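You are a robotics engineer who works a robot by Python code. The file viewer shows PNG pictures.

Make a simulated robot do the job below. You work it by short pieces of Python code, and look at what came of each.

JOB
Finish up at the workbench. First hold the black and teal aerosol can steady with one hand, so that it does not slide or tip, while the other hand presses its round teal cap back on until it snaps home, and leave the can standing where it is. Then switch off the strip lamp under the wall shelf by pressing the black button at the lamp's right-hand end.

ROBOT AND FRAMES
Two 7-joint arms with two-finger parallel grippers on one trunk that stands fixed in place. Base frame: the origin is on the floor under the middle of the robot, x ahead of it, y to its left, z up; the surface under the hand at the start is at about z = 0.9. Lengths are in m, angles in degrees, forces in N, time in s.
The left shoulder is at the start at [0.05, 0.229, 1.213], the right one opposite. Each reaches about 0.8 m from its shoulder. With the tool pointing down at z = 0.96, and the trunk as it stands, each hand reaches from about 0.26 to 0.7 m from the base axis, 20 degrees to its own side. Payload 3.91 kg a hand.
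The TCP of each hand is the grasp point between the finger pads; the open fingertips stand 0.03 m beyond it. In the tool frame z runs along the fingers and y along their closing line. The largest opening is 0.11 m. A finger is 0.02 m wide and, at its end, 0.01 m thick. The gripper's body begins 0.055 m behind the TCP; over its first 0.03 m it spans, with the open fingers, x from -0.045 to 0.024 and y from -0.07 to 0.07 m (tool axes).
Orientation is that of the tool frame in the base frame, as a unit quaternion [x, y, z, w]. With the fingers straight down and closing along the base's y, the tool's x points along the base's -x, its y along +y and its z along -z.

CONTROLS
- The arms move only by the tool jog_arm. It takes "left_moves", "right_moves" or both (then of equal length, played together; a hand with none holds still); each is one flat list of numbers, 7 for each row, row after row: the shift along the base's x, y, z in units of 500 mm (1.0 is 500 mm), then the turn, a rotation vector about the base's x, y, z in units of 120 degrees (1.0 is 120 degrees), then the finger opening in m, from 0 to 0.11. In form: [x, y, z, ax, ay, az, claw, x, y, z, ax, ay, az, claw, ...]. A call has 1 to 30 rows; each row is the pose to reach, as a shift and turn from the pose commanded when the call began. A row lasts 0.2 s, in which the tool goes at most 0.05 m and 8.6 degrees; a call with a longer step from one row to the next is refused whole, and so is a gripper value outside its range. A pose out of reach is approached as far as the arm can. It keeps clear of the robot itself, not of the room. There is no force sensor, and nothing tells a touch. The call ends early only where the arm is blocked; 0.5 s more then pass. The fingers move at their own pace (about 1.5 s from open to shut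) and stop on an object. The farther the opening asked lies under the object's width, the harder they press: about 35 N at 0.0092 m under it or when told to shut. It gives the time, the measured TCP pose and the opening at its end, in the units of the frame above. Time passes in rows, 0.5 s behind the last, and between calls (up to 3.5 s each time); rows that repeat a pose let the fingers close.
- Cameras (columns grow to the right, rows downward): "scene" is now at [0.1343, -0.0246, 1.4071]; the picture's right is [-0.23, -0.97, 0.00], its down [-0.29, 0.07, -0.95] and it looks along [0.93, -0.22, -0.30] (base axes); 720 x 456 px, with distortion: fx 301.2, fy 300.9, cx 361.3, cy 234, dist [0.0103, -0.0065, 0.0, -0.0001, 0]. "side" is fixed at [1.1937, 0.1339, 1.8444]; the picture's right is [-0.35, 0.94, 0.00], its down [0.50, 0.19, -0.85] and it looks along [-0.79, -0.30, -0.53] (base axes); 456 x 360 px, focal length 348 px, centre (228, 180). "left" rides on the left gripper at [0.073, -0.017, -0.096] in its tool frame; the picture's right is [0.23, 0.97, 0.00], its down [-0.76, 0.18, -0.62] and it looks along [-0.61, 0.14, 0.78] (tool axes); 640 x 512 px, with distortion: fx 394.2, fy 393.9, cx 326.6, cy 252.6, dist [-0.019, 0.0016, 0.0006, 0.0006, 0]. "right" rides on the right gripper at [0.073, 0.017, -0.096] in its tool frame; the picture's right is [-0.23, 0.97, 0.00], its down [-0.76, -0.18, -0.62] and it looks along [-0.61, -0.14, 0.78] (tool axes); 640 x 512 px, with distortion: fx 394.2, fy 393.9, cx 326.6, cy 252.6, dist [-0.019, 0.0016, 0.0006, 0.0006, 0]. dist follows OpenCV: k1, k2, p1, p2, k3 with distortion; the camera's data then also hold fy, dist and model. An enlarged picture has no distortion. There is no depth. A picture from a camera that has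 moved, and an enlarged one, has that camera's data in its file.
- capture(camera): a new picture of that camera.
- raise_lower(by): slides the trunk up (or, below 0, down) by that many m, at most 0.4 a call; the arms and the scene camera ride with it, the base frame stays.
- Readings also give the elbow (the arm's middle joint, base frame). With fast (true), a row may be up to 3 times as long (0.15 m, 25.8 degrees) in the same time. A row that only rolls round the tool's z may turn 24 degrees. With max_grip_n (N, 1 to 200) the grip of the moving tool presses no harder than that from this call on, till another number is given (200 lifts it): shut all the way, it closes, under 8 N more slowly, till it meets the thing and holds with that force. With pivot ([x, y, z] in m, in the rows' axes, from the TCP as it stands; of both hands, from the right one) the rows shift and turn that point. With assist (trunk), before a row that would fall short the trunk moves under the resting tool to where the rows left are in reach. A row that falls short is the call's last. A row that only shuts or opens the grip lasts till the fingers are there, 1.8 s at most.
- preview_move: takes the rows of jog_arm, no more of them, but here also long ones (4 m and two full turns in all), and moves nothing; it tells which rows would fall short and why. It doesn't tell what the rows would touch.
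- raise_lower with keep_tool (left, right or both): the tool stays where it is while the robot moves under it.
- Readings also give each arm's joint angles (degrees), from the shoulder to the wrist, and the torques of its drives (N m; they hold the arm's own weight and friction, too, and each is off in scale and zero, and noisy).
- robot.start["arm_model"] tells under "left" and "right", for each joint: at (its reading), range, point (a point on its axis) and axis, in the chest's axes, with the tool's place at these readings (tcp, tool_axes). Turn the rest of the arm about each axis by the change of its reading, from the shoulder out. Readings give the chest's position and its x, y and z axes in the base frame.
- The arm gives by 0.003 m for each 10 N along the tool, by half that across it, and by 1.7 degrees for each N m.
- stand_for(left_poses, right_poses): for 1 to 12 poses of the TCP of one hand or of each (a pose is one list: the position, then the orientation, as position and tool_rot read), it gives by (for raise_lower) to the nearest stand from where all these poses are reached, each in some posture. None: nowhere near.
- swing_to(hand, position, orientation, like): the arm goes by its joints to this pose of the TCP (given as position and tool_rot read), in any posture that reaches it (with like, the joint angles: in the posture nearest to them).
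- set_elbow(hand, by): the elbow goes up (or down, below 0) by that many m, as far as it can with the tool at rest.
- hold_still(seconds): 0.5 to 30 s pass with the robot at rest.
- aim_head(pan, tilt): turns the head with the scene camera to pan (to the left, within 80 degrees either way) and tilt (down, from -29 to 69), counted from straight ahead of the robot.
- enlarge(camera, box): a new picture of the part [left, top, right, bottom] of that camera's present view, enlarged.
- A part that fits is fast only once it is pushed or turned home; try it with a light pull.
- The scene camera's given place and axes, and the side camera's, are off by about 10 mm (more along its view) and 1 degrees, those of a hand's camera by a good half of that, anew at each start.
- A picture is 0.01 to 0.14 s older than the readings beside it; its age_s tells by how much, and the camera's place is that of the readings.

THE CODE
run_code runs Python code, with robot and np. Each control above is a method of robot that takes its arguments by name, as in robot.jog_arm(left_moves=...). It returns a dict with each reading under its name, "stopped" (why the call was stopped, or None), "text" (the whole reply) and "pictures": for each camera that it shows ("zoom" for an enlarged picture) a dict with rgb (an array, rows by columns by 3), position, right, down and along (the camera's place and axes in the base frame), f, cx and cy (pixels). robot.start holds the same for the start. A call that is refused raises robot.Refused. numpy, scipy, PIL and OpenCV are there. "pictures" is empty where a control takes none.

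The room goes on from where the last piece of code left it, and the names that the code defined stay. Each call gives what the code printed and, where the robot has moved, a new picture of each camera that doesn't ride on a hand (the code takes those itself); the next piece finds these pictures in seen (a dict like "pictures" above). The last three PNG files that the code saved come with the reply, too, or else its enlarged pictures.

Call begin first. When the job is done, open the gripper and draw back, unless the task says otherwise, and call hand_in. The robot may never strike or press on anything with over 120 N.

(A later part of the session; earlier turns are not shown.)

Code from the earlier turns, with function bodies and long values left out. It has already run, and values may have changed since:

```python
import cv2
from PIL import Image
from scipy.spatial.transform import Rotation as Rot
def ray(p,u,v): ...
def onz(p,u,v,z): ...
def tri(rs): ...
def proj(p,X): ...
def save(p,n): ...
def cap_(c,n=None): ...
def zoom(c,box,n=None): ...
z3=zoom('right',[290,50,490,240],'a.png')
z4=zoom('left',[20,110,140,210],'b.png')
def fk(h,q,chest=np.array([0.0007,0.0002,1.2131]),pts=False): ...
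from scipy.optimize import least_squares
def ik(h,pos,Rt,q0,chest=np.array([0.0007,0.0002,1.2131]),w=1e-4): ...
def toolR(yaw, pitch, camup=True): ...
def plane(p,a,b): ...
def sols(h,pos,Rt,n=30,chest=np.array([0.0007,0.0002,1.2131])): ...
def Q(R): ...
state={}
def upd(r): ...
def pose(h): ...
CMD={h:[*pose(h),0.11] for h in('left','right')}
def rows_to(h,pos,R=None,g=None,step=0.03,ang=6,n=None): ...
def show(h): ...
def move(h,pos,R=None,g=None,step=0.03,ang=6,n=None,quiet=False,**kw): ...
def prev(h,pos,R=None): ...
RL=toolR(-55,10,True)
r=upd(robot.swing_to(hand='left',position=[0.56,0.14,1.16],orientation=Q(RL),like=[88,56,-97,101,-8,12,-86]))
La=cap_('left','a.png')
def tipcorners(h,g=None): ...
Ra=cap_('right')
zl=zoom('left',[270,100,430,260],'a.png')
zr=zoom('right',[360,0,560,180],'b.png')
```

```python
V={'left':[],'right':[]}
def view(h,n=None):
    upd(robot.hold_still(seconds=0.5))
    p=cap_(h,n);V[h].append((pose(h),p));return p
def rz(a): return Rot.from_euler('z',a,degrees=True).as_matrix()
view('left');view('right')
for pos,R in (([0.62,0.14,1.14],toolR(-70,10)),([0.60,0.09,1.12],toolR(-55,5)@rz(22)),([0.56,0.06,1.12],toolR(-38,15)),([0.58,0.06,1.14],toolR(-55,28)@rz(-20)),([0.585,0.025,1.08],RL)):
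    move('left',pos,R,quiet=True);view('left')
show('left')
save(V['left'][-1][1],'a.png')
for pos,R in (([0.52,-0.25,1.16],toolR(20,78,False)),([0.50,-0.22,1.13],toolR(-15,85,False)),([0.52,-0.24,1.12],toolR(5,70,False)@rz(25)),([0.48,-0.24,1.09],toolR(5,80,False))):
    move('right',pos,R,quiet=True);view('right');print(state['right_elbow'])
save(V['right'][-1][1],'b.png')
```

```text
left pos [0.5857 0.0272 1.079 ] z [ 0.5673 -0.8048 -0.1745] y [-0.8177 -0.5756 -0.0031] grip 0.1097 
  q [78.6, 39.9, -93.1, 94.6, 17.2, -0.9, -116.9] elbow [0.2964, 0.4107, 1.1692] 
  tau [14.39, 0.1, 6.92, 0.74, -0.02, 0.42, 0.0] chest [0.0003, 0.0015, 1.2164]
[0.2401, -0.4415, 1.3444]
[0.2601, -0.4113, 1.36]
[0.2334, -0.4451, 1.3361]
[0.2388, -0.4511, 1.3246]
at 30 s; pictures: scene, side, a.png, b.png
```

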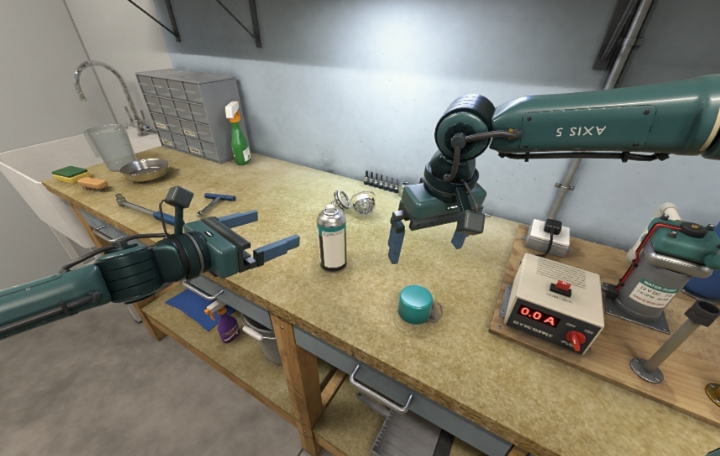

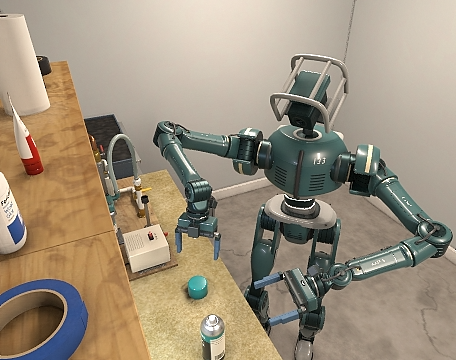

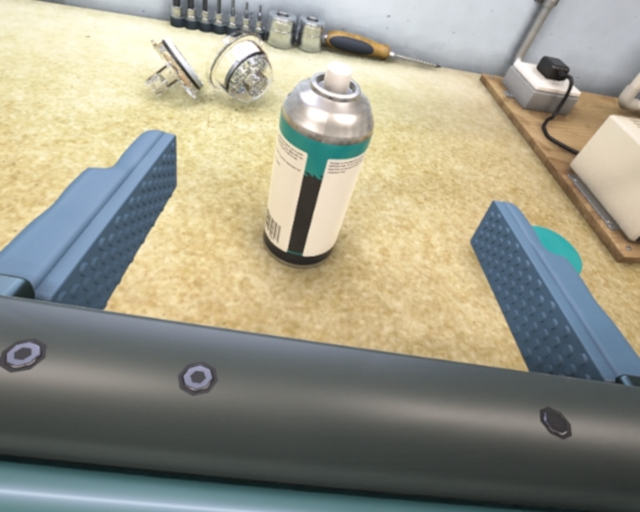

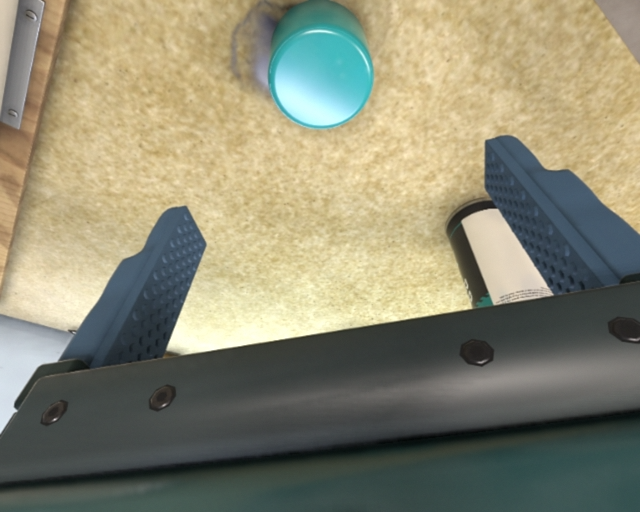

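```python
def camR(p): return np.stack([p['right'],p['down'],p['along']],1)
def orth(M):
    U,_,Vt=np.linalg.svd(M);return U@Vt
NOM={}
for h in V:
    (tp,tR),p=V[h][0]
    NOM[h]=(tR.T@(p['position']-tp),orth(tR.T@camR(p)))
    print(h,NOM[h][0])
def fix(h,p,x=None):
    # corrected copy of a hand camera picture
    x=CAL[h] if x is None else x
    R=orth(camR(p));q=dict(p);R2=R@Rot.from_rotvec(x[3:6]).as_matrix()
    q['position']=np.array(p['position'])+R@x[:3]
    q['right'],q['down'],q['along']=R2.T
    return q
# orthophotos of the bench plane
X0,X1,Y0,Y1,res=0.35,1.05,-0.55,0.25,0.0008
gx,gy=np.meshgrid(np.arange(X0,X1,res),np.arange(Y0,Y1,res))
G=np.stack([gx.ravel(),gy.ravel(),np.full(gx.size,0.9)],1)
def fproj(p,X):
    c=(np.atleast_2d(X)-p['position'])@camR(p)
    x=c[:,0]/c[:,2];y=c[:,1]/c[:,2]
    if 'dist' in p:
        k1,k2,p1,p2,k3=p['dist'];r2=x*x+y*y;s=1+k1*r2+k2*r2*r2
        x,y=x*s+2*p1*x*y+p2*(r2+2*x*x),y*s+p1*(r2+2*y*y)+2*p2*x*y
    uv=np.stack([p['f']*x+p['cx'],p.get('fy',p['f'])*y+p['cy']],1);uv[c[:,2]<0.01]=-1e4
    return uv
def benchmask(p):
    hsv=cv2.cvtColor(np.asarray(p['rgb']).astype(np.uint8),cv2.COLOR_RGB2HSV)
    m=((hsv[...,0]>16)&(hsv[...,0]<42)&(hsv[...,1]>35)&(hsv[...,2]>90)).astype(np.uint8)
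    return cv2.erode(cv2.morphologyEx(m,cv2.MORPH_CLOSE,np.ones((3,3))),np.ones((5,5)))
def ortho(p):
    uv=fproj(p,G).astype(np.float32);mx=uv[:,0].reshape(gx.shape);my=uv[:,1].reshape(gx.shape)
    g=cv2.cvtColor(np.asarray(p['rgb']).astype(np.uint8),cv2.COLOR_RGB2GRAY).astype(np.float32)
    o=cv2.remap(g,mx,my,cv2.INTER_CUBIC);m=cv2.remap(benchmask(p),mx,my,cv2.INTER_NEAREST)
    dd=0.7071*(gx-gy);m=m*(dd>0.41)*(dd<0.85)*(gx+gy>0.2)
    return cv2.GaussianBlur(o,(0,0),1.5)-cv2.GaussianBlur(o,(0,0),8),m
allv=[(h,p) for h in V for _,p in V[h]]
O=[ortho(p) for h,p in allv]
M=[];W=28;Sr=26
for i in range(len(allv)):
  for j in range(i+1,len(allv)):
    cnt=0
    for yy in range(W+Sr,gx.shape[0]-W-Sr,45):
      for xx in range(W+Sr,gx.shape[1]-W-Sr,45):
        if O[i][1][yy-W:yy+W+1,xx-W:xx+W+1].min()==0 or O[j][1][yy-W:yy+W+1,xx-W:xx+W+1].min()==0: continue
        c=cv2.matchTemplate(O[j][0][yy-W-Sr:yy+W+Sr+1,xx-W-Sr:xx+W+Sr+1],O[i][0][yy-W:yy+W+1,xx-W:xx+W+1],cv2.TM_CCOEFF_NORMED)
        _,mv,_,(a,b)=cv2.minMaxLoc(c)
        if mv<0.7 or a in(0,2*Sr) or b in(0,2*Sr): continue
        da=0.5*(c[b,a-1]-c[b,a+1])/(c[b,a-1]-2*mv+c[b,a+1]);db=0.5*(c[b-1,a]-c[b+1,a])/(c[b-1,a]-2*mv+c[b+1,a])
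        A=np.array([X0+xx*res,Y0+yy*res,0.9]);B=A+np.array([a+da-Sr,b+db-Sr,0])*res
        M.append((i,j,A,B));cnt+=1
print(len(M),np.bincount([m[0] for m in M]+[m[1] for m in M]))
I=np.array([m[0] for m in M]);J=np.array([m[1] for m in M])
Ps=np.array([p['position'] for h,p in allv]);Rs=np.array([orth(camR(p)) for h,p in allv]);Hs=np.array([h=='right' for h,p in allv]).astype(int)
dA=np.einsum('nij,ni->nj',Rs[I],np.array([m[2] for m in M])-Ps[I]);dB=np.einsum('nij,ni->nj',Rs[J],np.array([m[3] for m in M])-Ps[J])
tips={'left':np.array([[175.5,135.5],[177,185],[494,202],[471,241.5]]),'right':np.array([[186,206],[206,244],[486,140],[485,188]])}
nv=len(allv)
def resid(x,usetips=False):
    C=x[:12].reshape(2,6)[Hs]+x[13:].reshape(nv,6)
    P=Ps+np.einsum('nij,nj->ni',Rs,C[:,:3]);R=Rs@Rot.from_rotvec(C[:,3:]).as_matrix()
    def hit(K,d):
        w=np.einsum('nij,nj->ni',R[K],d);return (P[K]+w*((x[12]-P[K][:,2])/w[:,2])[:,None])[:,:2]
    r=[((hit(I,dA)-hit(J,dB))/0.0006).ravel(),(x[13:].reshape(nv,6)/np.array([3e-4]*3+[0.0015]*3)).ravel(),(x[:12].reshape(2,6)/np.array([0.005]*3+[0.012]*3)).ravel()]
    if usetips:
        for k,h in enumerate(('left','right')):
            (tp,tR),p=V[h][0]
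            T=np.array([tp+tR@np.array([a,y*0.055,0.03]) for y in(-1,1) for a in(0.01,-0.01)])
            r.append(((fproj(fix(h,p,x[6*k:6*k+6]),T)-tips[h])/1.5).ravel())
    return np.concatenate(r)
for ut in (False,True):
    x0=np.zeros(13+6*nv);x0[12]=0.9
    s=least_squares(resid,x0,args=(ut,),loss='soft_l1',x_scale=0.001)
    CAL={'left':s.x[:6],'right':s.x[6:12]};ZB=s.x[12]
    print(CAL,ZB,np.median(np.abs(s.fun[:2*len(M)])))
    for h in V:
        (tp,tR),p=V[h][0]
        T=np.array([tp+tR@np.array([a,y*0.055,0.03]) for y in(-1,1) for a in(0.01,-0.01)])
        print((fproj(fix(h,p),T)-tips[h]).ravel())
```

```text
left [ 0.0739 -0.0178 -0.0959]
right [ 0.0726  0.0158 -0.0947]
1606 [350 295 272 304 312 295 256 368 309 236 215]
{'left': array([-0.0029,  0.0014,  0.0031, -0.0066, -0.0076,  0.0051]), 'right': array([-0.0004,  0.0037, -0.0049,  0.0058,  0.0011,  0.0058])} 0.900434595687837 0.07681648404358107
[ 7.4636 -0.1666  6.1237  2.5297 -3.1788 -3.3479 -3.9387 -0.5271]
[-0.6106 -6.5125  0.951  -3.83   -5.6913 -5.236  -4.7284 -2.9878]
{'left': array([-0.0026,  0.001 ,  0.0064, -0.007 , -0.0067,  0.0066]), 'right': array([-0.0009,  0.002 , -0.0027,  0.0057, -0.0004,  0.0069])} 0.899311566749134 0.07967735726646202
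[ 1.7797 -2.0213  0.9752  2.1322 -0.8771 -3.9048 -2.3063 -0.1174]
[-0.5891 -2.8588  1.3424  0.0692 -0.9594 -2.6576 -0.2901  0.1419]
at 30 s; pictures: none, as the robot has not moved
```

```python
CAL1={'left':np.array([-0.0029,0.0014,0.0031,-0.0066,-0.0076,0.0051]),'right':np.array([-0.0004,0.0037,-0.0049,0.0058,0.0011,0.0058])}
CAL2=dict(CAL)
zl2=zoom('left',[220,50,420,280],'a.png')
zr2=zoom('right',[240,0,400,140],'b.png')
```

```text
at 30 s; pictures: a.png, b.png
```

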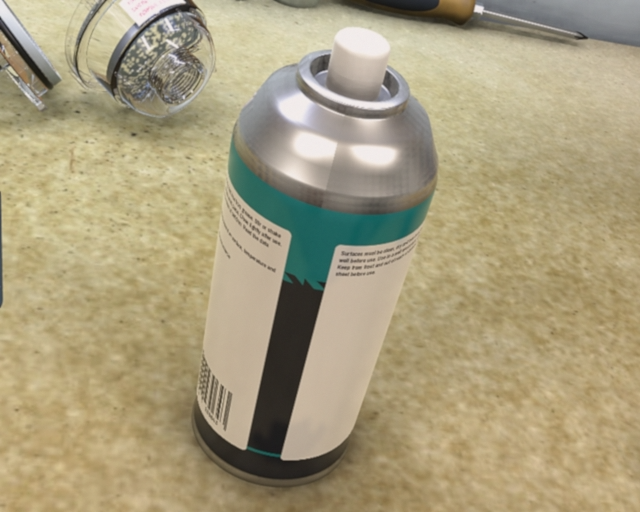

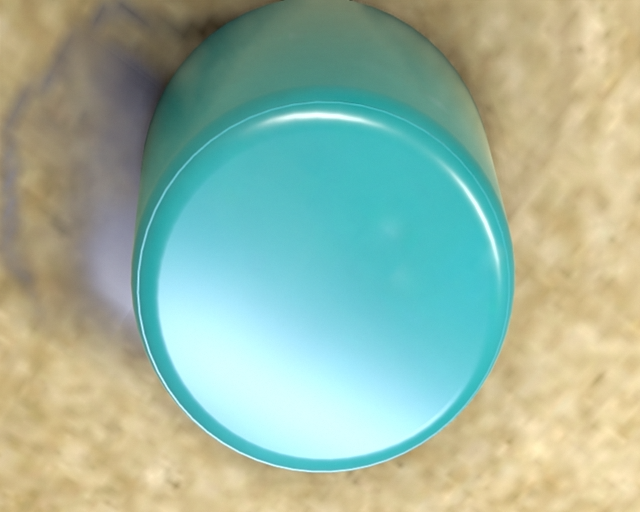

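```python
def circ_res(p,pts,c,r):
    return np.array([np.linalg.norm(onz(p,u,v,c[2])[:2]-c[:2])-r for u,v in pts])
def cyl_res(p,pts,c,r):
    out=[]
    for u,v in pts:
        o,d=ray(p,u,v);n=np.array([-d[1],d[0]]);n/=np.linalg.norm(n);out.append(abs(n@(o[:2]-c[:2]))-r)
    return np.array(out)
def overlay(p,circs,n):
    im=np.asarray(p['rgb']).astype(np.uint8).copy();t=np.linspace(0,2*np.pi,72)
    for c,r in circs:
        for u,v in fproj(p,np.stack([c[0]+r*np.cos(t),c[1]+r*np.sin(t),np.full(72,c[2])],1)):
            cv2.circle(im,(int(round(u)),int(round(v))),1,(255,0,0),-1)
    Image.fromarray(im).save(n)
for CAL in (CAL1,CAL2):
    a,b,c,d,e,f_=fix('left',zl2),fix('left',zl),fix('right',zr),fix('left',z4),fix('right',z3),fix('right',zr2)
    print('nozzle',tri([ray(a,362,43),ray(b,375,50),ray(c,355,459),ray(d,187,414),ray(e,477,462)]))
    def f(x):
        return np.r_[cyl_res(a,[(226,180),(199,380),(429,210),(362,420)],x,x[2]),cyl_res(b,[(237,170),(187,360),(431,200),(346,410)],x,x[2]),cyl_res(c,[(150,160),(207,370),(352,85),(430,280)],x,x[2]),cyl_res(d,[(200,237),(330,127)],x,x[2])]
    s=least_squares(f,[0.678,-0.107,0.03]);print('can',s.x,s.fun);CAN=s.x
    s=least_squares(lambda z:np.r_[circ_res(a,[(250,181),(290,202),(340,212),(390,214),(420,203)],np.r_[CAN[:2],z],CAN[2]),circ_res(c,[(230,352),(280,306),(350,281),(400,283)],np.r_[CAN[:2],z],CAN[2])],[1.02]);print('shoulder',s.x,s.fun);ZS=s.x[0]
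    def g(x):
        top=np.r_[x[:2],x[3]];bot=np.r_[x[:2],0.9]
        return np.r_[circ_res(f_,[(132,270),(150,362),(215,440),(325,472),(430,440),(495,362),(514,275)],top,x[2]),circ_res(f_,[(165,88),(215,32),(270,4),(380,9),(440,50),(475,105)],bot,x[2]),
          circ_res(e,[(119,130),(135,168),(176,186),(217,168),(232,125)],top,x[2]),circ_res(e,[(176,50),(145,58),(210,64)],bot,x[2])]
    s=least_squares(g,[0.495,-0.24,0.03,0.945]);print('cap',s.x,s.fun);CAP=s.x
overlay(a,[(np.r_[CAN[:2],0.9],CAN[2]),(np.r_[CAN[:2],ZS],CAN[2])],'a.png')
```

```text
nozzle (array([ 0.6775, -0.1087,  1.0603]), [0.0010152185321464081, 0.0021274720594241735, 0.001578358796056184, 0.002204450477510872, 0.0013294700438635403])
can [ 0.6766 -0.1092  0.032 ] [ 0.0009  0.0006 -0.0006  0.0016 -0.0008 -0.0004  0.0006  0.0005  0.0001
  0.0002 -0.0005 -0.0003 -0.0016 -0.0004]
shoulder [1.0264] [ 0.0047  0.0035  0.0006  0.0003 -0.0006 -0.0024 -0.0031 -0.0035 -0.0033]
cap [ 0.4944 -0.2392  0.0322  0.9424] [ 0.0003  0.0003  0.0004  0.     -0.0002 -0.0009 -0.001   0.0009  0.0006
  0.0004  0.0002  0.0001 -0.0002 -0.0013 -0.0011  0.0002  0.0013  0.0007
 -0.0006 -0.0005  0.0002]
nozzle (array([ 0.6776, -0.1094,  1.0584]), [0.0005897729797733315, 0.0020472821942514505, 0.0021257354184741886, 0.002059015307185668, 0.0009952286699817295])
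can [ 0.6766 -0.11    0.0315] [ 0.0007  0.0005  0.0002  0.0024 -0.0009 -0.0004  0.0015  0.0014  0.0009
  0.001  -0.0005 -0.0004 -0.0037 -0.0026]
shoulder [1.0249] [ 0.0042  0.003   0.0004  0.0004 -0.0002 -0.0017 -0.0027 -0.0034 -0.0033]
cap [ 0.4937 -0.24    0.032   0.9418] [ 0.0001  0.0001  0.0003  0.     -0.0001 -0.0008 -0.0009  0.0007  0.0004
  0.0003  0.0002  0.0001 -0.0002 -0.0009 -0.0008  0.0003  0.0012  0.0005
 -0.0004 -0.0002  0.0002]
at 30 s; pictures: a.png
```

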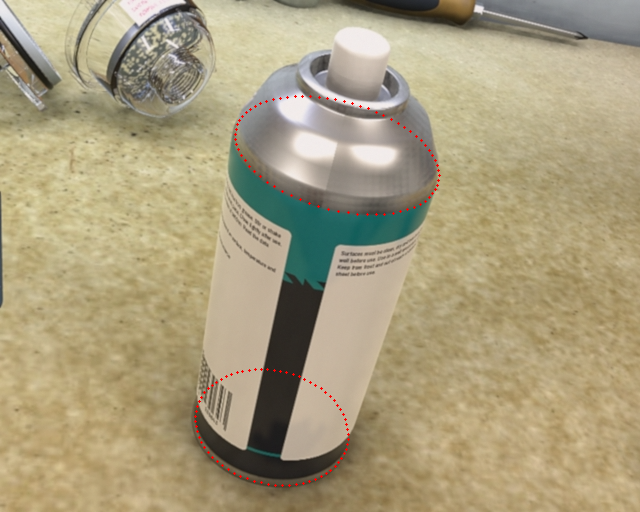

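```python
CAL={h:(CAL1[h]+CAL2[h])/2 for h in CAL1}
GL=np.array([0.677,-0.109,0.962]);dL=RL[:,2]
move('left',GL-0.11*dL+[0,0,0.02],RL,step=0.02)
move('left',GL-0.075*dL,RL,step=0.015)
p=view('left','a.png')
overlay(fix('left',p),[(np.array([0.677,-0.109,0.9]),0.032),(np.array([0.677,-0.109,1.025]),0.032)],'a.png')
zoom('scene',[170,150,390,300],'b.png');
```

```text
left pos [ 0.6163 -0.0198  1.0019] z [ 0.5658 -0.8062 -0.1727] y [-0.8188 -0.5741 -0.0023] grip 0.1097 
  q [66.7, 26.8, -86.9, 77.4, 10.7, 3.5, -120.3] elbow [0.311, 0.3506, 1.1002] 
  tau [14.46, 0.03, 6.92, 2.26, 0.02, 0.41, -0.05] chest [0.0005, 0.0006, 1.2134]
left pos [ 0.6359 -0.0473  0.9762] z [ 0.5641 -0.807  -0.1746] y [-0.8199 -0.5725 -0.0027] grip 0.1097 
  q [64.8, 18.8, -86.2, 65.5, 9.3, 7.5, -121.0] elbow [0.3234, 0.311, 1.0862] 
  tau [14.88, -1.6, 6.06, 1.92, 0.08, 0.43, -0.03] chest [0.0002, 0.0008, 1.2134]
at 33 s; pictures: scene, side, a.png, b.png
```

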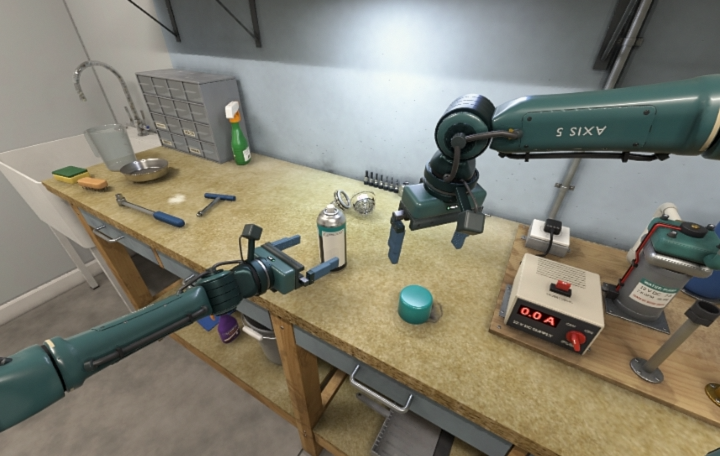

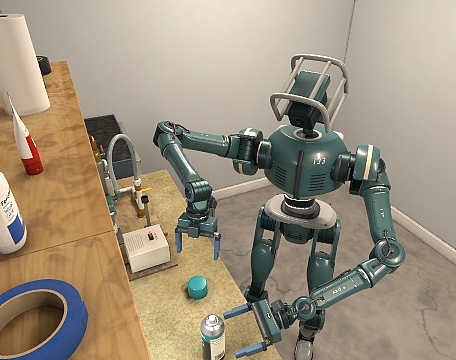

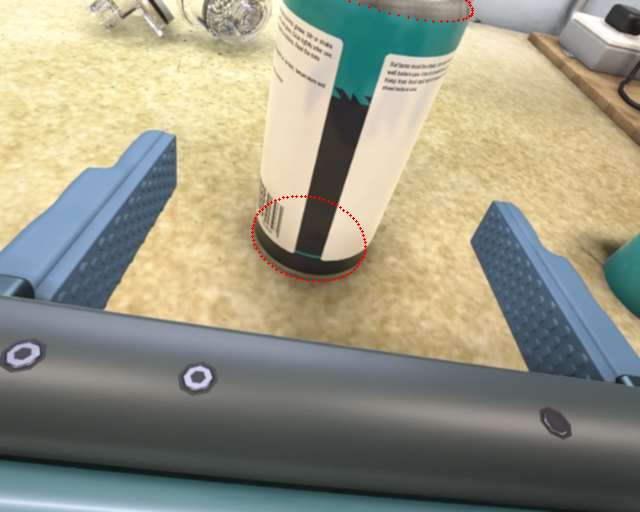

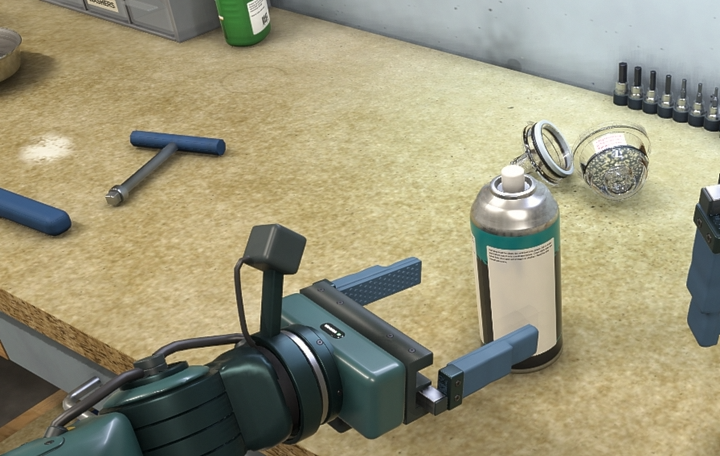

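```python
ref_side=zoom('side',[175,295,255,360]);ref_scene=zoom('scene',[280,190,390,280])
move('left',GL,RL,step=0.01)
move('left',GL,RL,g=0.078,n=3)
p=view('left');pf=fix('left',p)
overlay(pf,[(np.array([0.677,-0.109,z]),0.032) for z in (0.9,0.96,0.975)],'a.png')
zoom('scene',[240,180,400,300],'b.png');zoom('side',[165,280,285,360],'c.png');
```

```text
left pos [ 0.678  -0.1088  0.962 ] z [ 0.5658 -0.8062 -0.1727] y [-0.8188 -0.5741 -0.0023] grip 0.1097 
  q [68.0, -0.8, -92.7, 35.1, 16.0, 18.6, -121.6] elbow [0.3371, 0.2048, 1.0958] 
  tau [16.78, -1.53, 4.03, 1.08, 0.23, 0.41, 0.02] chest [-0.0002, -0.0001, 1.2124]
left pos [ 0.6785 -0.1075  0.9613] z [ 0.5658 -0.8062 -0.1727] y [-0.8188 -0.5741 -0.0023] grip 0.0781 
  q [68.1, -1.1, -92.9, 34.4, 15.9, 19.0, -121.3] elbow [0.3377, 0.2033, 1.099] 
  tau [16.53, -1.51, 3.99, 0.92, 0.31, 0.46, -0.02] chest [-0.0002, 0.0001, 1.2124]
at 36 s; pictures: scene, side, a.png, b.png, c.png
```

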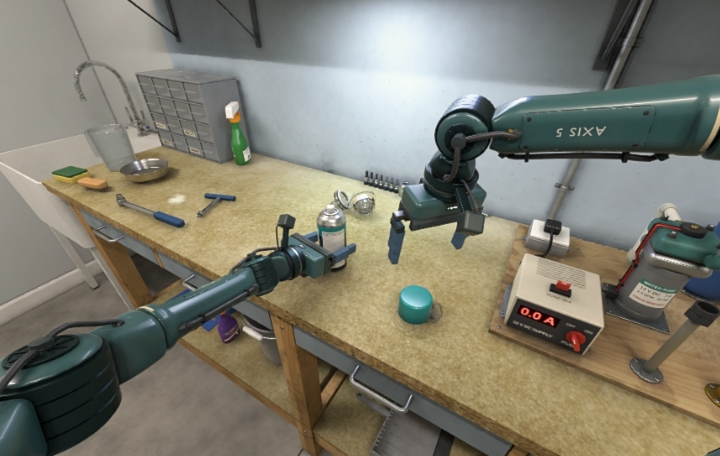

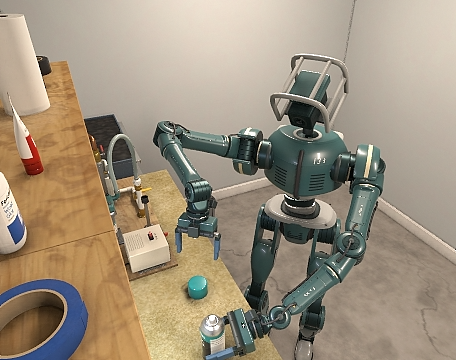

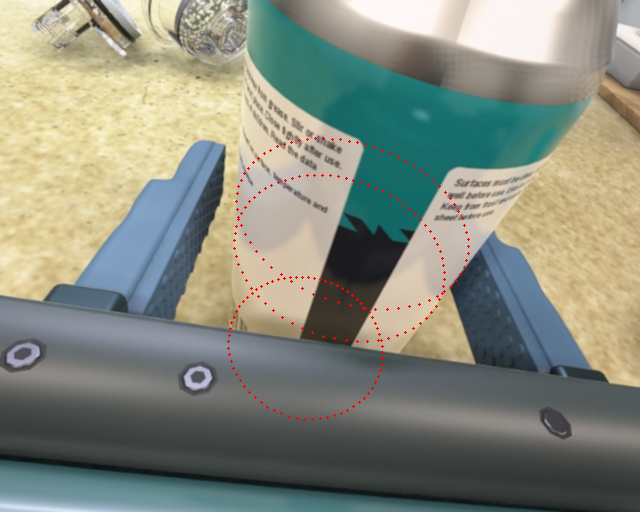

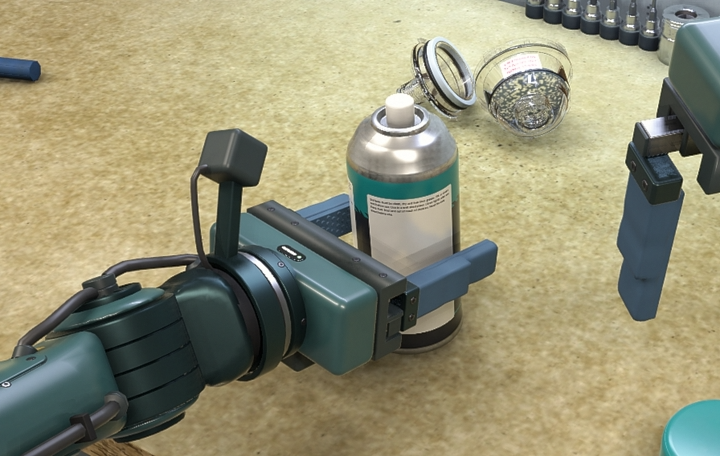

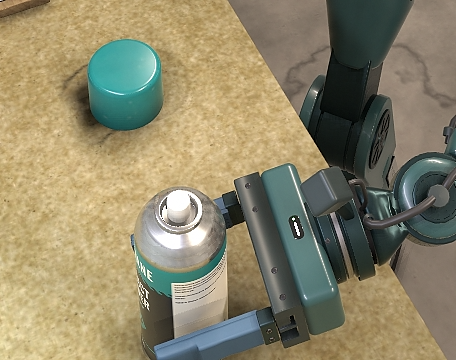

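```python
tp,tR=pose('left')
s=least_squares(lambda x:cyl_res(pf,[(248,40),(232,280),(575,120),(410,340)],x,0.032),[0.677,-0.109]);print(s.x,s.fun,tR.T@(np.r_[s.x,tp[2]]-tp))
off=(np.r_[s.x,tp[2]]-tp)@tR[:,1]
off=0.5*(off+(np.array([0.677,-0.109,tp[2]])-tp)@tR[:,1]);print(off)
move('left',CMD['left'][0]+off*tR[:,1],n=2)
move('left',CMD['left'][0],g=0.0,n=1,max_grip_n=7)
move('left',CMD['left'][0],g=0.0,n=6)
move('left',CMD['left'][0],g=0.0,n=4,max_grip_n=35)
a=zoom('side',[175,295,255,360]);b=zoom('scene',[280,190,390,280])
Image.fromarray(np.hstack([ref_side['rgb'],a['rgb']]).astype(np.uint8)).save('a.png')
Image.fromarray(np.hstack([ref_scene['rgb'],b['rgb']]).astype(np.uint8)).save('b.png')
held_side,held_scene=a,b
HL=cap_('left','c.png')
```

```text
[ 0.6772 -0.1095] [-0.0001  0.0001 -0.0004  0.0004] [0.0002 0.0023 0.001 ]
0.002204747339092183
left pos [ 0.676  -0.1097  0.9612] z [ 0.5651 -0.8064 -0.174 ] y [-0.8191 -0.5737 -0.0016] grip 0.0781 
  q [67.9, -0.8, -92.5, 35.4, 15.9, 18.2, -121.7] elbow [0.3362, 0.2026, 1.0963] 
  tau [16.37, -2.32, 4.09, 0.77, 0.26, 0.57, 0.01] chest [-0.0002, 0.0001, 1.2124]
left pos [ 0.6762 -0.1095  0.9611] z [ 0.5655 -0.8059 -0.1752] y [-0.8187 -0.5742 -0.001 ] grip 0.0656 
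  q [67.9, -0.9, -92.5, 35.3, 15.9, 18.2, -121.6] elbow [0.3362, 0.2026, 1.0963] 
  tau [16.39, -2.08, 3.64, 1.4, 0.21, 0.57, -0.06] chest [-0.0002, 0.0001, 1.2124]
left pos [ 0.6762 -0.1095  0.9611] z [ 0.5655 -0.8059 -0.1752] y [-0.8187 -0.5742 -0.001 ] grip 0.0656 
  q [67.9, -0.9, -92.5, 35.3, 15.9, 18.2, -121.6] elbow [0.3362, 0.2026, 1.0963] 
  tau [16.32, -2.22, 3.65, 1.08, 0.21, 0.6, -0.01] chest [-0.0002, 0.0001, 1.2124]
left pos [ 0.6762 -0.1095  0.9611] z [ 0.5655 -0.8059 -0.1752] y [-0.8187 -0.5742 -0.001 ] grip 0.065 
  q [68.0, -0.9, -92.5, 35.3, 15.9, 18.2, -121.6] elbow [0.3362, 0.2026, 1.0963] 
  tau [16.2, -1.91, 4.04, 1.42, 0.24, 0.56, -0.04] chest [-0.0002, 0.0001, 1.2124]
at 41 s; pictures: scene, side, a.png, b.png, c.png
```

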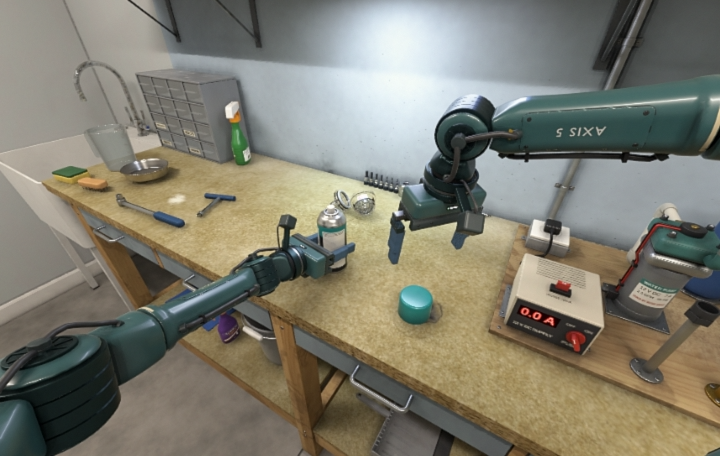

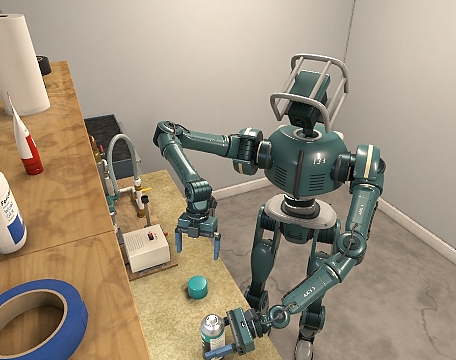

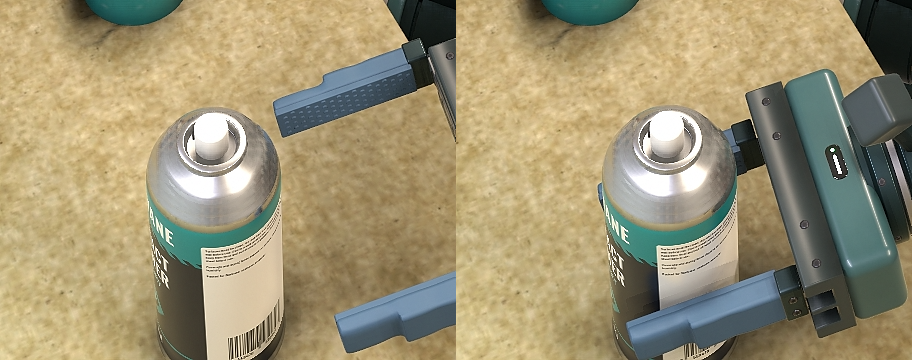

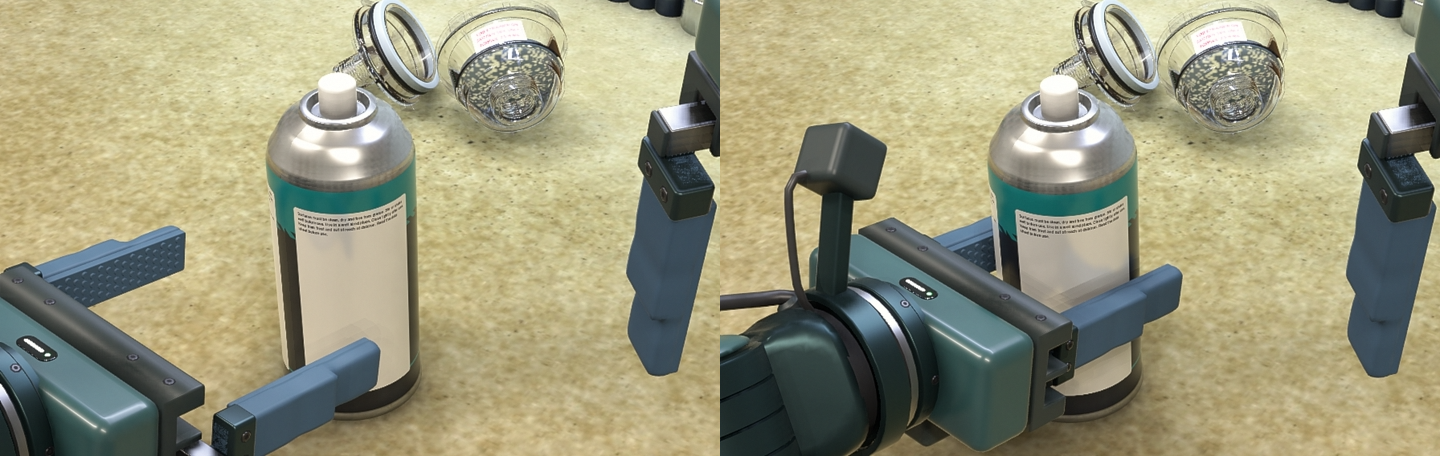

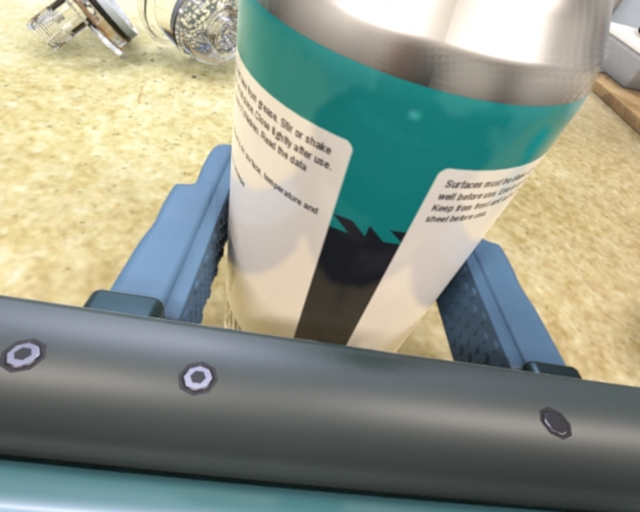

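```python
RR=toolR(0,62,False);dR=RR[:,2]
GC=np.array([0.494,-0.2395,0.927]);GR=GC-0.013*dR
print(GR)
RP=toolR(40,62,False)
prev('right',np.array([0.677,-0.109,1.047])-0.013*RP[:,2],RP)
prev('right',np.array([0.677,-0.109,1.12])-0.013*RP[:,2],RP)
move('right',GR-0.075*dR,RR,step=0.02,ang=4)
p=view('right');pf=fix('right',p)
overlay(pf,[(np.array([0.494,-0.2395,z]),0.033) for z in (0.9,0.943)],'a.png')
zc=zoom('right',[200,0,460,200],'b.png')
```

```text
[ 0.4879 -0.2395  0.9385]
right hand would fall short: row 5, 6 (row 5: joint 7 at its end (1 is at the shoulder); short by 0.005 m and 1.0 degrees; another posture of the arm reaches the last pose; with assist the robot looks for a place from which the rows are in reach)
right hand would fall short: row 5, 6 (row 5: joint 7 at its end (1 is at the shoulder); short by 0.008 m and 1.0 degrees; another posture of the arm reaches the last pose; with assist the robot looks for a place from which the rows are in reach)
right pos [ 0.4531 -0.237   1.0055] z [ 0.4697 -0.0024 -0.8828] y [ 0.0024  1.     -0.0015] grip 0.11 
  q [111.6, 57.9, -123.7, 125.2, -118.0, 61.4, -104.4] elbow [0.2212, -0.4829, 1.2693] 
  tau [9.55, -1.9, 5.83, 0.52, -0.41, -0.09, -0.03] chest [-0.0003, -0.0, 1.2125]
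at 42 s; pictures: scene, side, a.png, b.png
```

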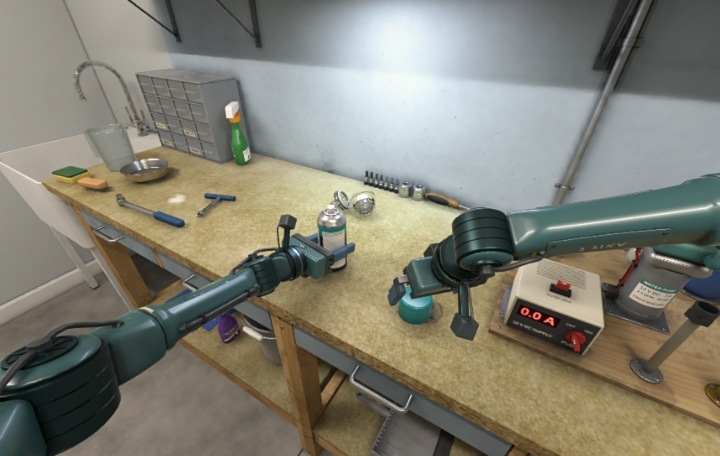

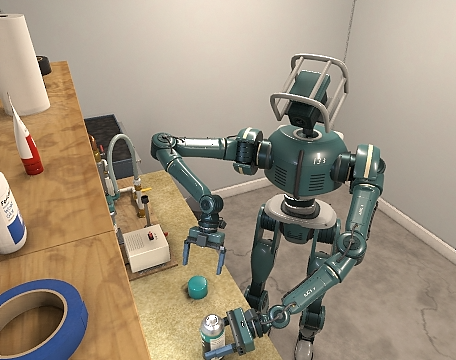

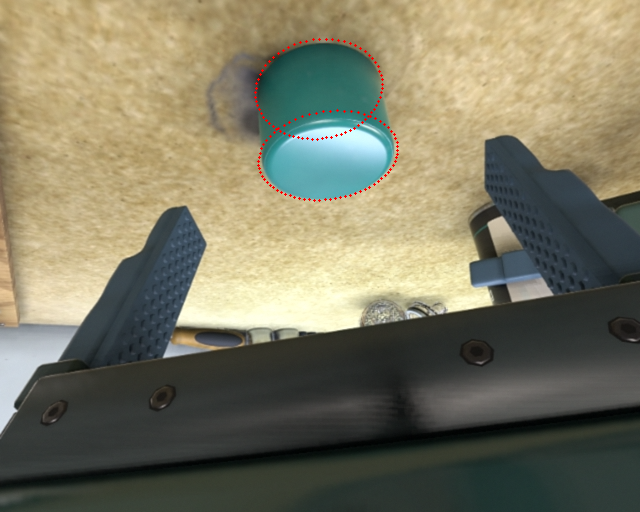

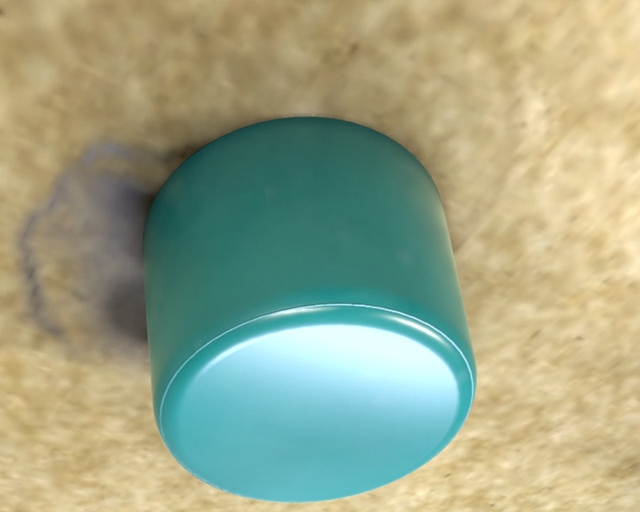

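```python
pf_cap=fix('right',zc)
move('right',[0.53,-0.24,1.22],RR)
q=np.array(state['right_joint angles']);q2=q.copy();q2[4]+=180;q2[5]*=-1;q2[6]+=180
print(q2)
for s in np.linspace(0,1,7): print(fk('right',q+(q2-q)*s)[0])
r=upd(robot.swing_to(hand='right',position=[0.53,-0.24,1.22],orientation=Q(RR),like=q2.tolist()))
print(r['stopped']);CMD['right']=[np.array([0.53,-0.24,1.22]),RR,0.11]
show('right');show('left')
RP=toolR(42,62,False)
prev('right',np.array([0.677,-0.109,1.047])-0.013*RP[:,2],RP)
prev('right',np.array([0.677,-0.109,1.12])-0.013*RP[:,2],RP)
prev('right',GR,RR)
```

```text
right pos [ 0.5314 -0.2393  1.2227] z [ 0.4676 -0.0015 -0.8839] y [-0.0015  1.     -0.0024] grip 0.11 
  q [128.8, 47.6, -109.8, 97.9, -84.2, 77.6, -131.7] elbow [0.2272, -0.4456, 1.3493] 
  tau [10.93, -3.41, 6.41, -1.82, -0.46, -0.29, 0.06] chest [0.0004, -0.0, 1.2129]
[ 128.8   47.6 -109.8   97.9   95.8  -77.6   48.3]
[ 0.5321 -0.2393  1.2218]
[ 0.5161 -0.1245  1.2567]
[ 0.5249 -0.0731  1.3452]
[ 0.5714 -0.1001  1.4111]
[ 0.6197 -0.1684  1.3956]
[ 0.6146 -0.2234  1.3091]
[ 0.5321 -0.2392  1.2219]
None
right pos [ 0.5298 -0.2403  1.22  ] z [ 0.468   0.0048 -0.8837] y [-0.0048  1.      0.0029] grip 0.11 
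  q [125.4, 48.8, -105.2, 98.5, 93.7, -79.7, 48.5] elbow [0.2326, -0.4484, 1.3359] 
  tau [10.3, -3.67, 6.23, -1.9, -0.25, 0.3, -0.04] chest [0.0003, 0.0001, 1.213]
left pos [ 0.6762 -0.1096  0.9611] z [ 0.5672 -0.8051 -0.1732] y [-0.8176 -0.5758 -0.0006] grip 0.065 
  q [68.1, -0.8, -92.5, 35.6, 15.9, 18.0, -121.5] elbow [0.3346, 0.2056, 1.0954] 
  tau [16.38, -1.85, 3.83, 1.53, 0.25, 0.54, -0.07] chest [0.0003, 0.0001, 1.213]
every row is in reach
every row is in reach
every row is in reach
at 49 s; pictures: scene, side
```

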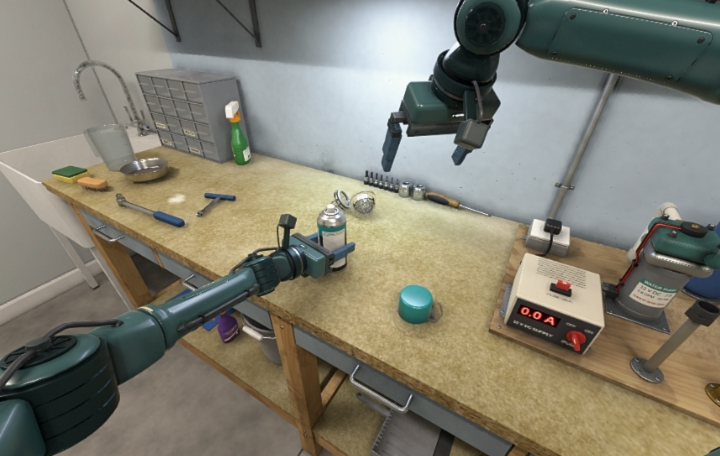

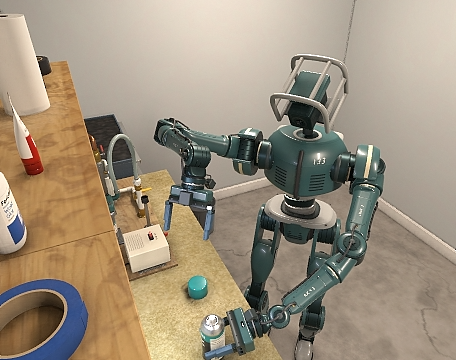

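```python
move('right',GR-0.075*dR,RR,step=0.025)
move('right',GR-0.02*dR,RR,g=0.09,step=0.012)
p=view('right');pf=fix('right',p)
overlay(pf,[(np.array([0.494,-0.2395,z]),0.033) for z in (0.9,0.943)],'a.png')
zc=zoom('right',[170,40,500,300],'b.png')
zoom('side',[160,240,240,310],'c.png');
```

```text
right pos [ 0.4535 -0.2394  1.0045] z [ 0.468   0.0034 -0.8837] y [-0.0063  1.      0.0005] grip 0.11 
  q [107.3, 59.9, -119.0, 125.0, 61.3, -62.8, 73.2] elbow [0.2184, -0.4899, 1.2591] 
  tau [8.85, -1.95, 5.31, 0.21, -0.5, 0.21, 0.01] chest [0.0009, 0.0005, 1.2149]
right pos [ 0.4788 -0.2386  0.9552] z [ 0.4697  0.001  -0.8828] y [0.0034 1.     0.0029] grip 0.09 
  q [99.6, 55.3, -119.8, 117.4, 55.3, -57.5, 75.6] elbow [0.24, -0.4762, 1.2384] 
  tau [9.62, -0.46, 6.11, 0.63, -0.5, 0.3, -0.06] chest [0.0007, 0.0006, 1.2151]
at 54 s; pictures: scene, side, a.png, b.png, c.png
```

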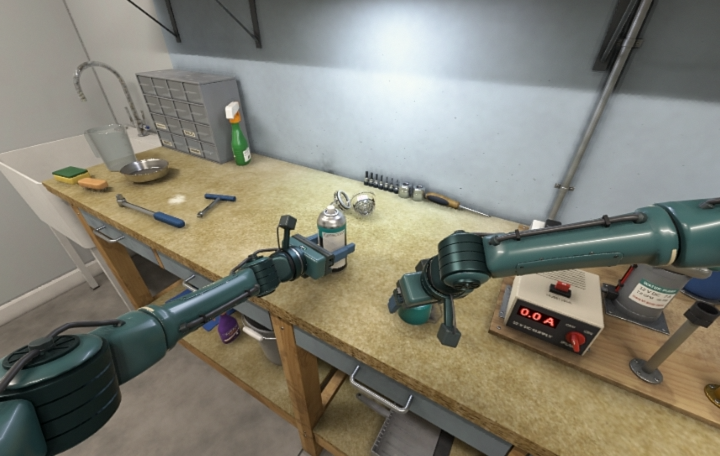

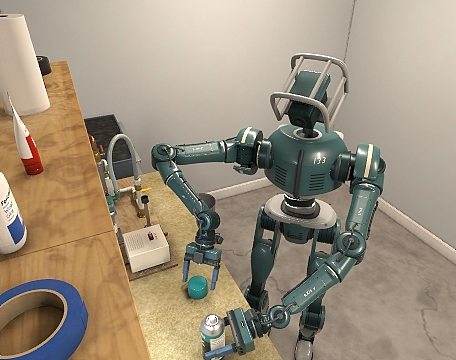

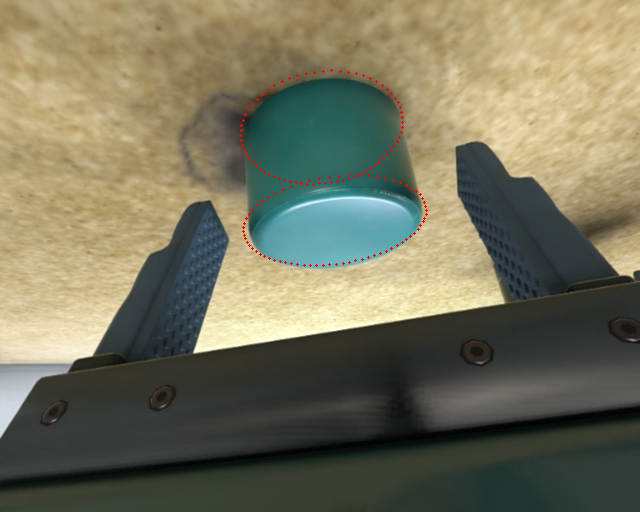

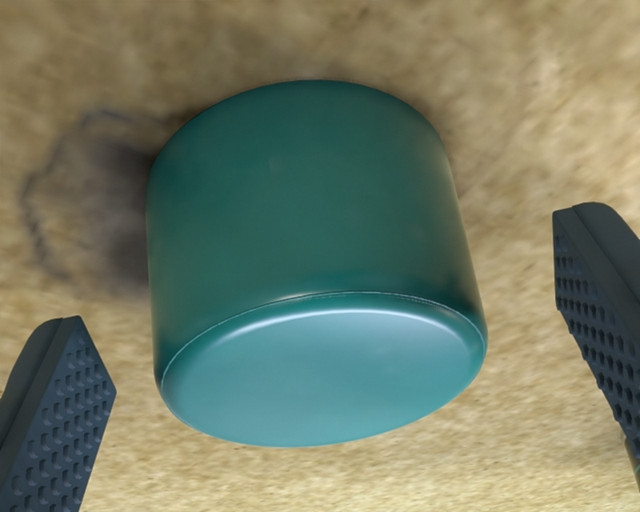

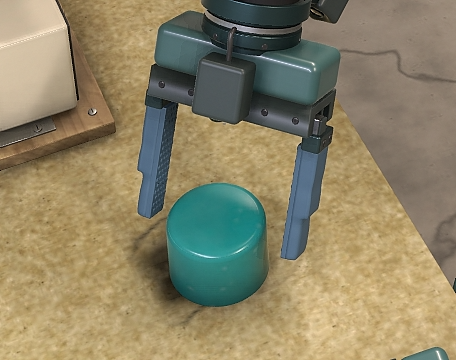

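```python
def calibrate(allv,thr=0.7):
    O=[ortho(fix(h,p)) for h,p in allv];M=[];W=24;Sr=12
    for i in range(len(allv)):
      for j in range(i+1,len(allv)):
        for yy in range(W+Sr,gx.shape[0]-W-Sr,36):
          for xx in range(W+Sr,gx.shape[1]-W-Sr,36):
            if O[i][1][yy-W:yy+W+1,xx-W:xx+W+1].min()==0 or O[j][1][yy-W:yy+W+1,xx-W:xx+W+1].min()==0: continue
            c=cv2.matchTemplate(O[j][0][yy-W-Sr:yy+W+Sr+1,xx-W-Sr:xx+W+Sr+1],O[i][0][yy-W:yy+W+1,xx-W:xx+W+1],cv2.TM_CCOEFF_NORMED)
            _,mv,_,(a,b)=cv2.minMaxLoc(c)
            if mv<thr or a in(0,2*Sr) or b in(0,2*Sr): continue
            da=0.5*(c[b,a-1]-c[b,a+1])/(c[b,a-1]-2*mv+c[b,a+1]);db=0.5*(c[b-1,a]-c[b+1,a])/(c[b-1,a]-2*mv+c[b+1,a])
            A=np.array([X0+xx*res,Y0+yy*res,0.9]);M.append((i,j,A,A+np.array([a+da-Sr,b+db-Sr,0])*res))
    I=np.array([m[0] for m in M]);J=np.array([m[1] for m in M]);print(np.bincount(np.r_[I,J]))
    F=[fix(h,p) for h,p in allv];Pf=np.array([p['position'] for p in F]);Rf=np.array([camR(p) for p in F])
    Ps=np.array([p['position'] for h,p in allv]);Rs=np.array([orth(camR(p)) for h,p in allv]);Hs=np.array([h=='right' for h,p in allv]).astype(int)
    dA=np.einsum('nij,ni->nj',Rf[I],np.array([m[2] for m in M])-Pf[I]);dB=np.einsum('nij,ni->nj',Rf[J],np.array([m[3] for m in M])-Pf[J]);nv=len(allv)
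    def resid(x):
        C=x[:12].reshape(2,6)[Hs]+x[13:].reshape(nv,6)
        P=Ps+np.einsum('nij,nj->ni',Rs,C[:,:3]);R=Rs@Rot.from_rotvec(C[:,3:]).as_matrix()
        def hit(K,d):
            w=np.einsum('nij,nj->ni',R[K],d);return (P[K]+w*((x[12]-P[K][:,2])/w[:,2])[:,None])[:,:2]
        return np.concatenate([((hit(I,dA)-hit(J,dB))/0.0003).ravel(),(x[13:].reshape(nv,6)/np.array([5e-4]*3+[0.002]*3)).ravel(),(x[:12].reshape(2,6)/np.array([0.005]*3+[0.012]*3)).ravel()])
    x0=np.zeros(13+6*nv);x0[12]=0.9;x0[:6]=CAL['left'];x0[6:12]=CAL['right']
    s=least_squares(resid,x0,loss='soft_l1',x_scale=0.001,max_nfev=30)
    print(s.x[:6],s.x[6:12],s.x[12]);print(s.x[13:].reshape(nv,6).round(4));return s.x
allv=[(h,p) for h in V for _,p in V[h]]
xx_=calibrate(allv)
```

```text
[745 611 619 646 627 599 407 112 606 796 710 577 574 517 294]
[-0.0032  0.0003  0.0037 -0.0071 -0.0071  0.007 ] [ 0.0009  0.0034 -0.0043  0.0046 -0.0011  0.0071] 0.9013086459811605
[[-0.0004  0.0004  0.0001  0.0003 -0.      0.0001]
 [-0.001   0.0001  0.0001 -0.0006 -0.0003  0.0006]
 [ 0.0003 -0.0002  0.0006 -0.0012 -0.0003 -0.0013]
 [ 0.0004  0.0003  0.0011  0.      0.0016 -0.0002]
 [ 0.0008  0.001  -0.      0.0014 -0.0004 -0.0006]
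 [ 0.     -0.0004 -0.0001 -0.     -0.0001  0.0002]
 [-0.001  -0.0001 -0.0011  0.0001 -0.0002  0.0007]
 [ 0.0001 -0.0009 -0.0007 -0.0001 -0.0001  0.0004]
 [ 0.     -0.0006 -0.0003  0.0008  0.0013 -0.0012]
 [ 0.0004 -0.0001  0.0008  0.0009 -0.0005 -0.0007]
 [-0.0003  0.     -0.0001  0.0017  0.0008  0.0022]
 [ 0.0001  0.0001 -0.0003 -0.001   0.0001  0.0001]
 [ 0.0006  0.0005  0.0012 -0.001  -0.0002 -0.0001]
 [-0.0001  0.0005 -0.0004 -0.0012 -0.0008  0.    ]
 [-0.0006 -0.0004  0.      0.     -0.0005  0.0004]]
at 54 s; pictures: none, as the robot has not moved
```

```python
CAL={'left':xx_[:6],'right':xx_[6:12]};ZB=0.901
f1=fix('right',zc)
def g(x):
    top=np.r_[x[:2],x[3]];bot=np.r_[x[:2],ZB]
    return np.r_[circ_res(f1,[(180,128),(240,92),(315,79),(380,92),(425,120)],bot,x[2])*0.5,cyl_res(f1,[(146,220),(152,340),(458,200),(481,310)],x,x[2]),
      circ_res(f1,[(215,327),(275,301),(350,293),(420,303)],top,x[2])*0.3]
s=least_squares(g,[0.495,-0.24,0.033,0.943]);print('cap',s.x,s.fun)
s2=least_squares(lambda x:g(np.r_[x[:2],0.033,x[2]]),[0.495,-0.24,0.943]);print('cap',s2.x,s2.fun)
```

```text
cap [ 0.4966 -0.2384  0.0322  0.9466] [-0.      0.      0.0001 -0.0001 -0.      0.0001 -0.0002  0.0004 -0.0004
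 -0.0001  0.0003  0.0001 -0.0003]
cap [ 0.498  -0.2385  0.9463] [ 0.0001  0.0003  0.0003  0.0001 -0.     -0.0003 -0.0006  0.     -0.0008
 -0.0001  0.0003  0.0001 -0.0003]
at 54 s; pictures: none, as the robot has not moved
```

```python
def goto(h,pos,R=None,**kw):
    # move, then trim once by the measured error
    move(h,pos,R,quiet=True,**kw)
def shift(h,d,**kw): return move(h,CMD[h][0]+np.array(d,float),**kw)
GC=np.array([0.496,-0.2385,0.929]);GR=GC-0.012*dR
move('right',GR,RR,step=0.008)
e=GR-pose('right')[0];print(e)
if np.linalg.norm(e)>0.0012: shift('right',e*0.8,n=2)
shift('right',[0,0,0],g=0.0,n=1,max_grip_n=7)
shift('right',[0,0,0],g=0.0,n=4,max_grip_n=30)
upd(robot.hold_still(seconds=0.5));show('right')
GP=pose('right')
g0=cap_('right','a.png');gz0=zoom('right',[170,80,500,340],'b.png');gs0=zoom('side',[160,240,240,310],'c.png')
```

```text
right pos [ 0.4904 -0.2381  0.9394] z [ 0.4697  0.001  -0.8828] y [0.0034 1.     0.0029] grip 0.09 
  q [98.5, 52.8, -121.5, 113.6, 54.7, -54.7, 76.0] elbow [0.2493, -0.4671, 1.2343] 
  tau [10.27, -1.63, 6.21, 0.42, -0.5, 0.23, 0.03] chest [0.0002, -0.0003, 1.2143]
[-0.     -0.0004  0.0002]
right pos [ 0.4907 -0.2378  0.9392] z [ 0.4697 -0.0015 -0.8828] y [0.0058 1.     0.0015] grip 0.0656 
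  q [98.4, 52.7, -121.4, 113.5, 54.6, -54.6, 76.1] elbow [0.2512, -0.4671, 1.2349] 
  tau [10.61, -1.06, 5.91, 0.87, -0.41, 0.15, 0.0] chest [0.0002, -0.0002, 1.2143]
right pos [ 0.4907 -0.2378  0.9392] z [ 0.4697 -0.0015 -0.8828] y [0.0058 1.     0.0015] grip 0.0654 
  q [98.4, 52.7, -121.4, 113.5, 54.6, -54.7, 76.1] elbow [0.2512, -0.4671, 1.2349] 
  tau [10.46, -1.17, 5.95, 0.82, -0.38, 0.19, -0.03] chest [0.0002, -0.0002, 1.2143]
right pos [ 0.4907 -0.2378  0.9392] z [ 0.4697 -0.0015 -0.8828] y [0.0058 1.     0.0015] grip 0.0654 
  q [98.4, 52.7, -121.4, 113.5, 54.6, -54.7, 76.1] elbow [0.2512, -0.4671, 1.2349] 
  tau [10.62, -1.15, 6.0, 0.77, -0.37, 0.18, -0.04] chest [0.0002, -0.0002, 1.2143]
at 58 s; pictures: scene, side, a.png, b.png, c.png
```

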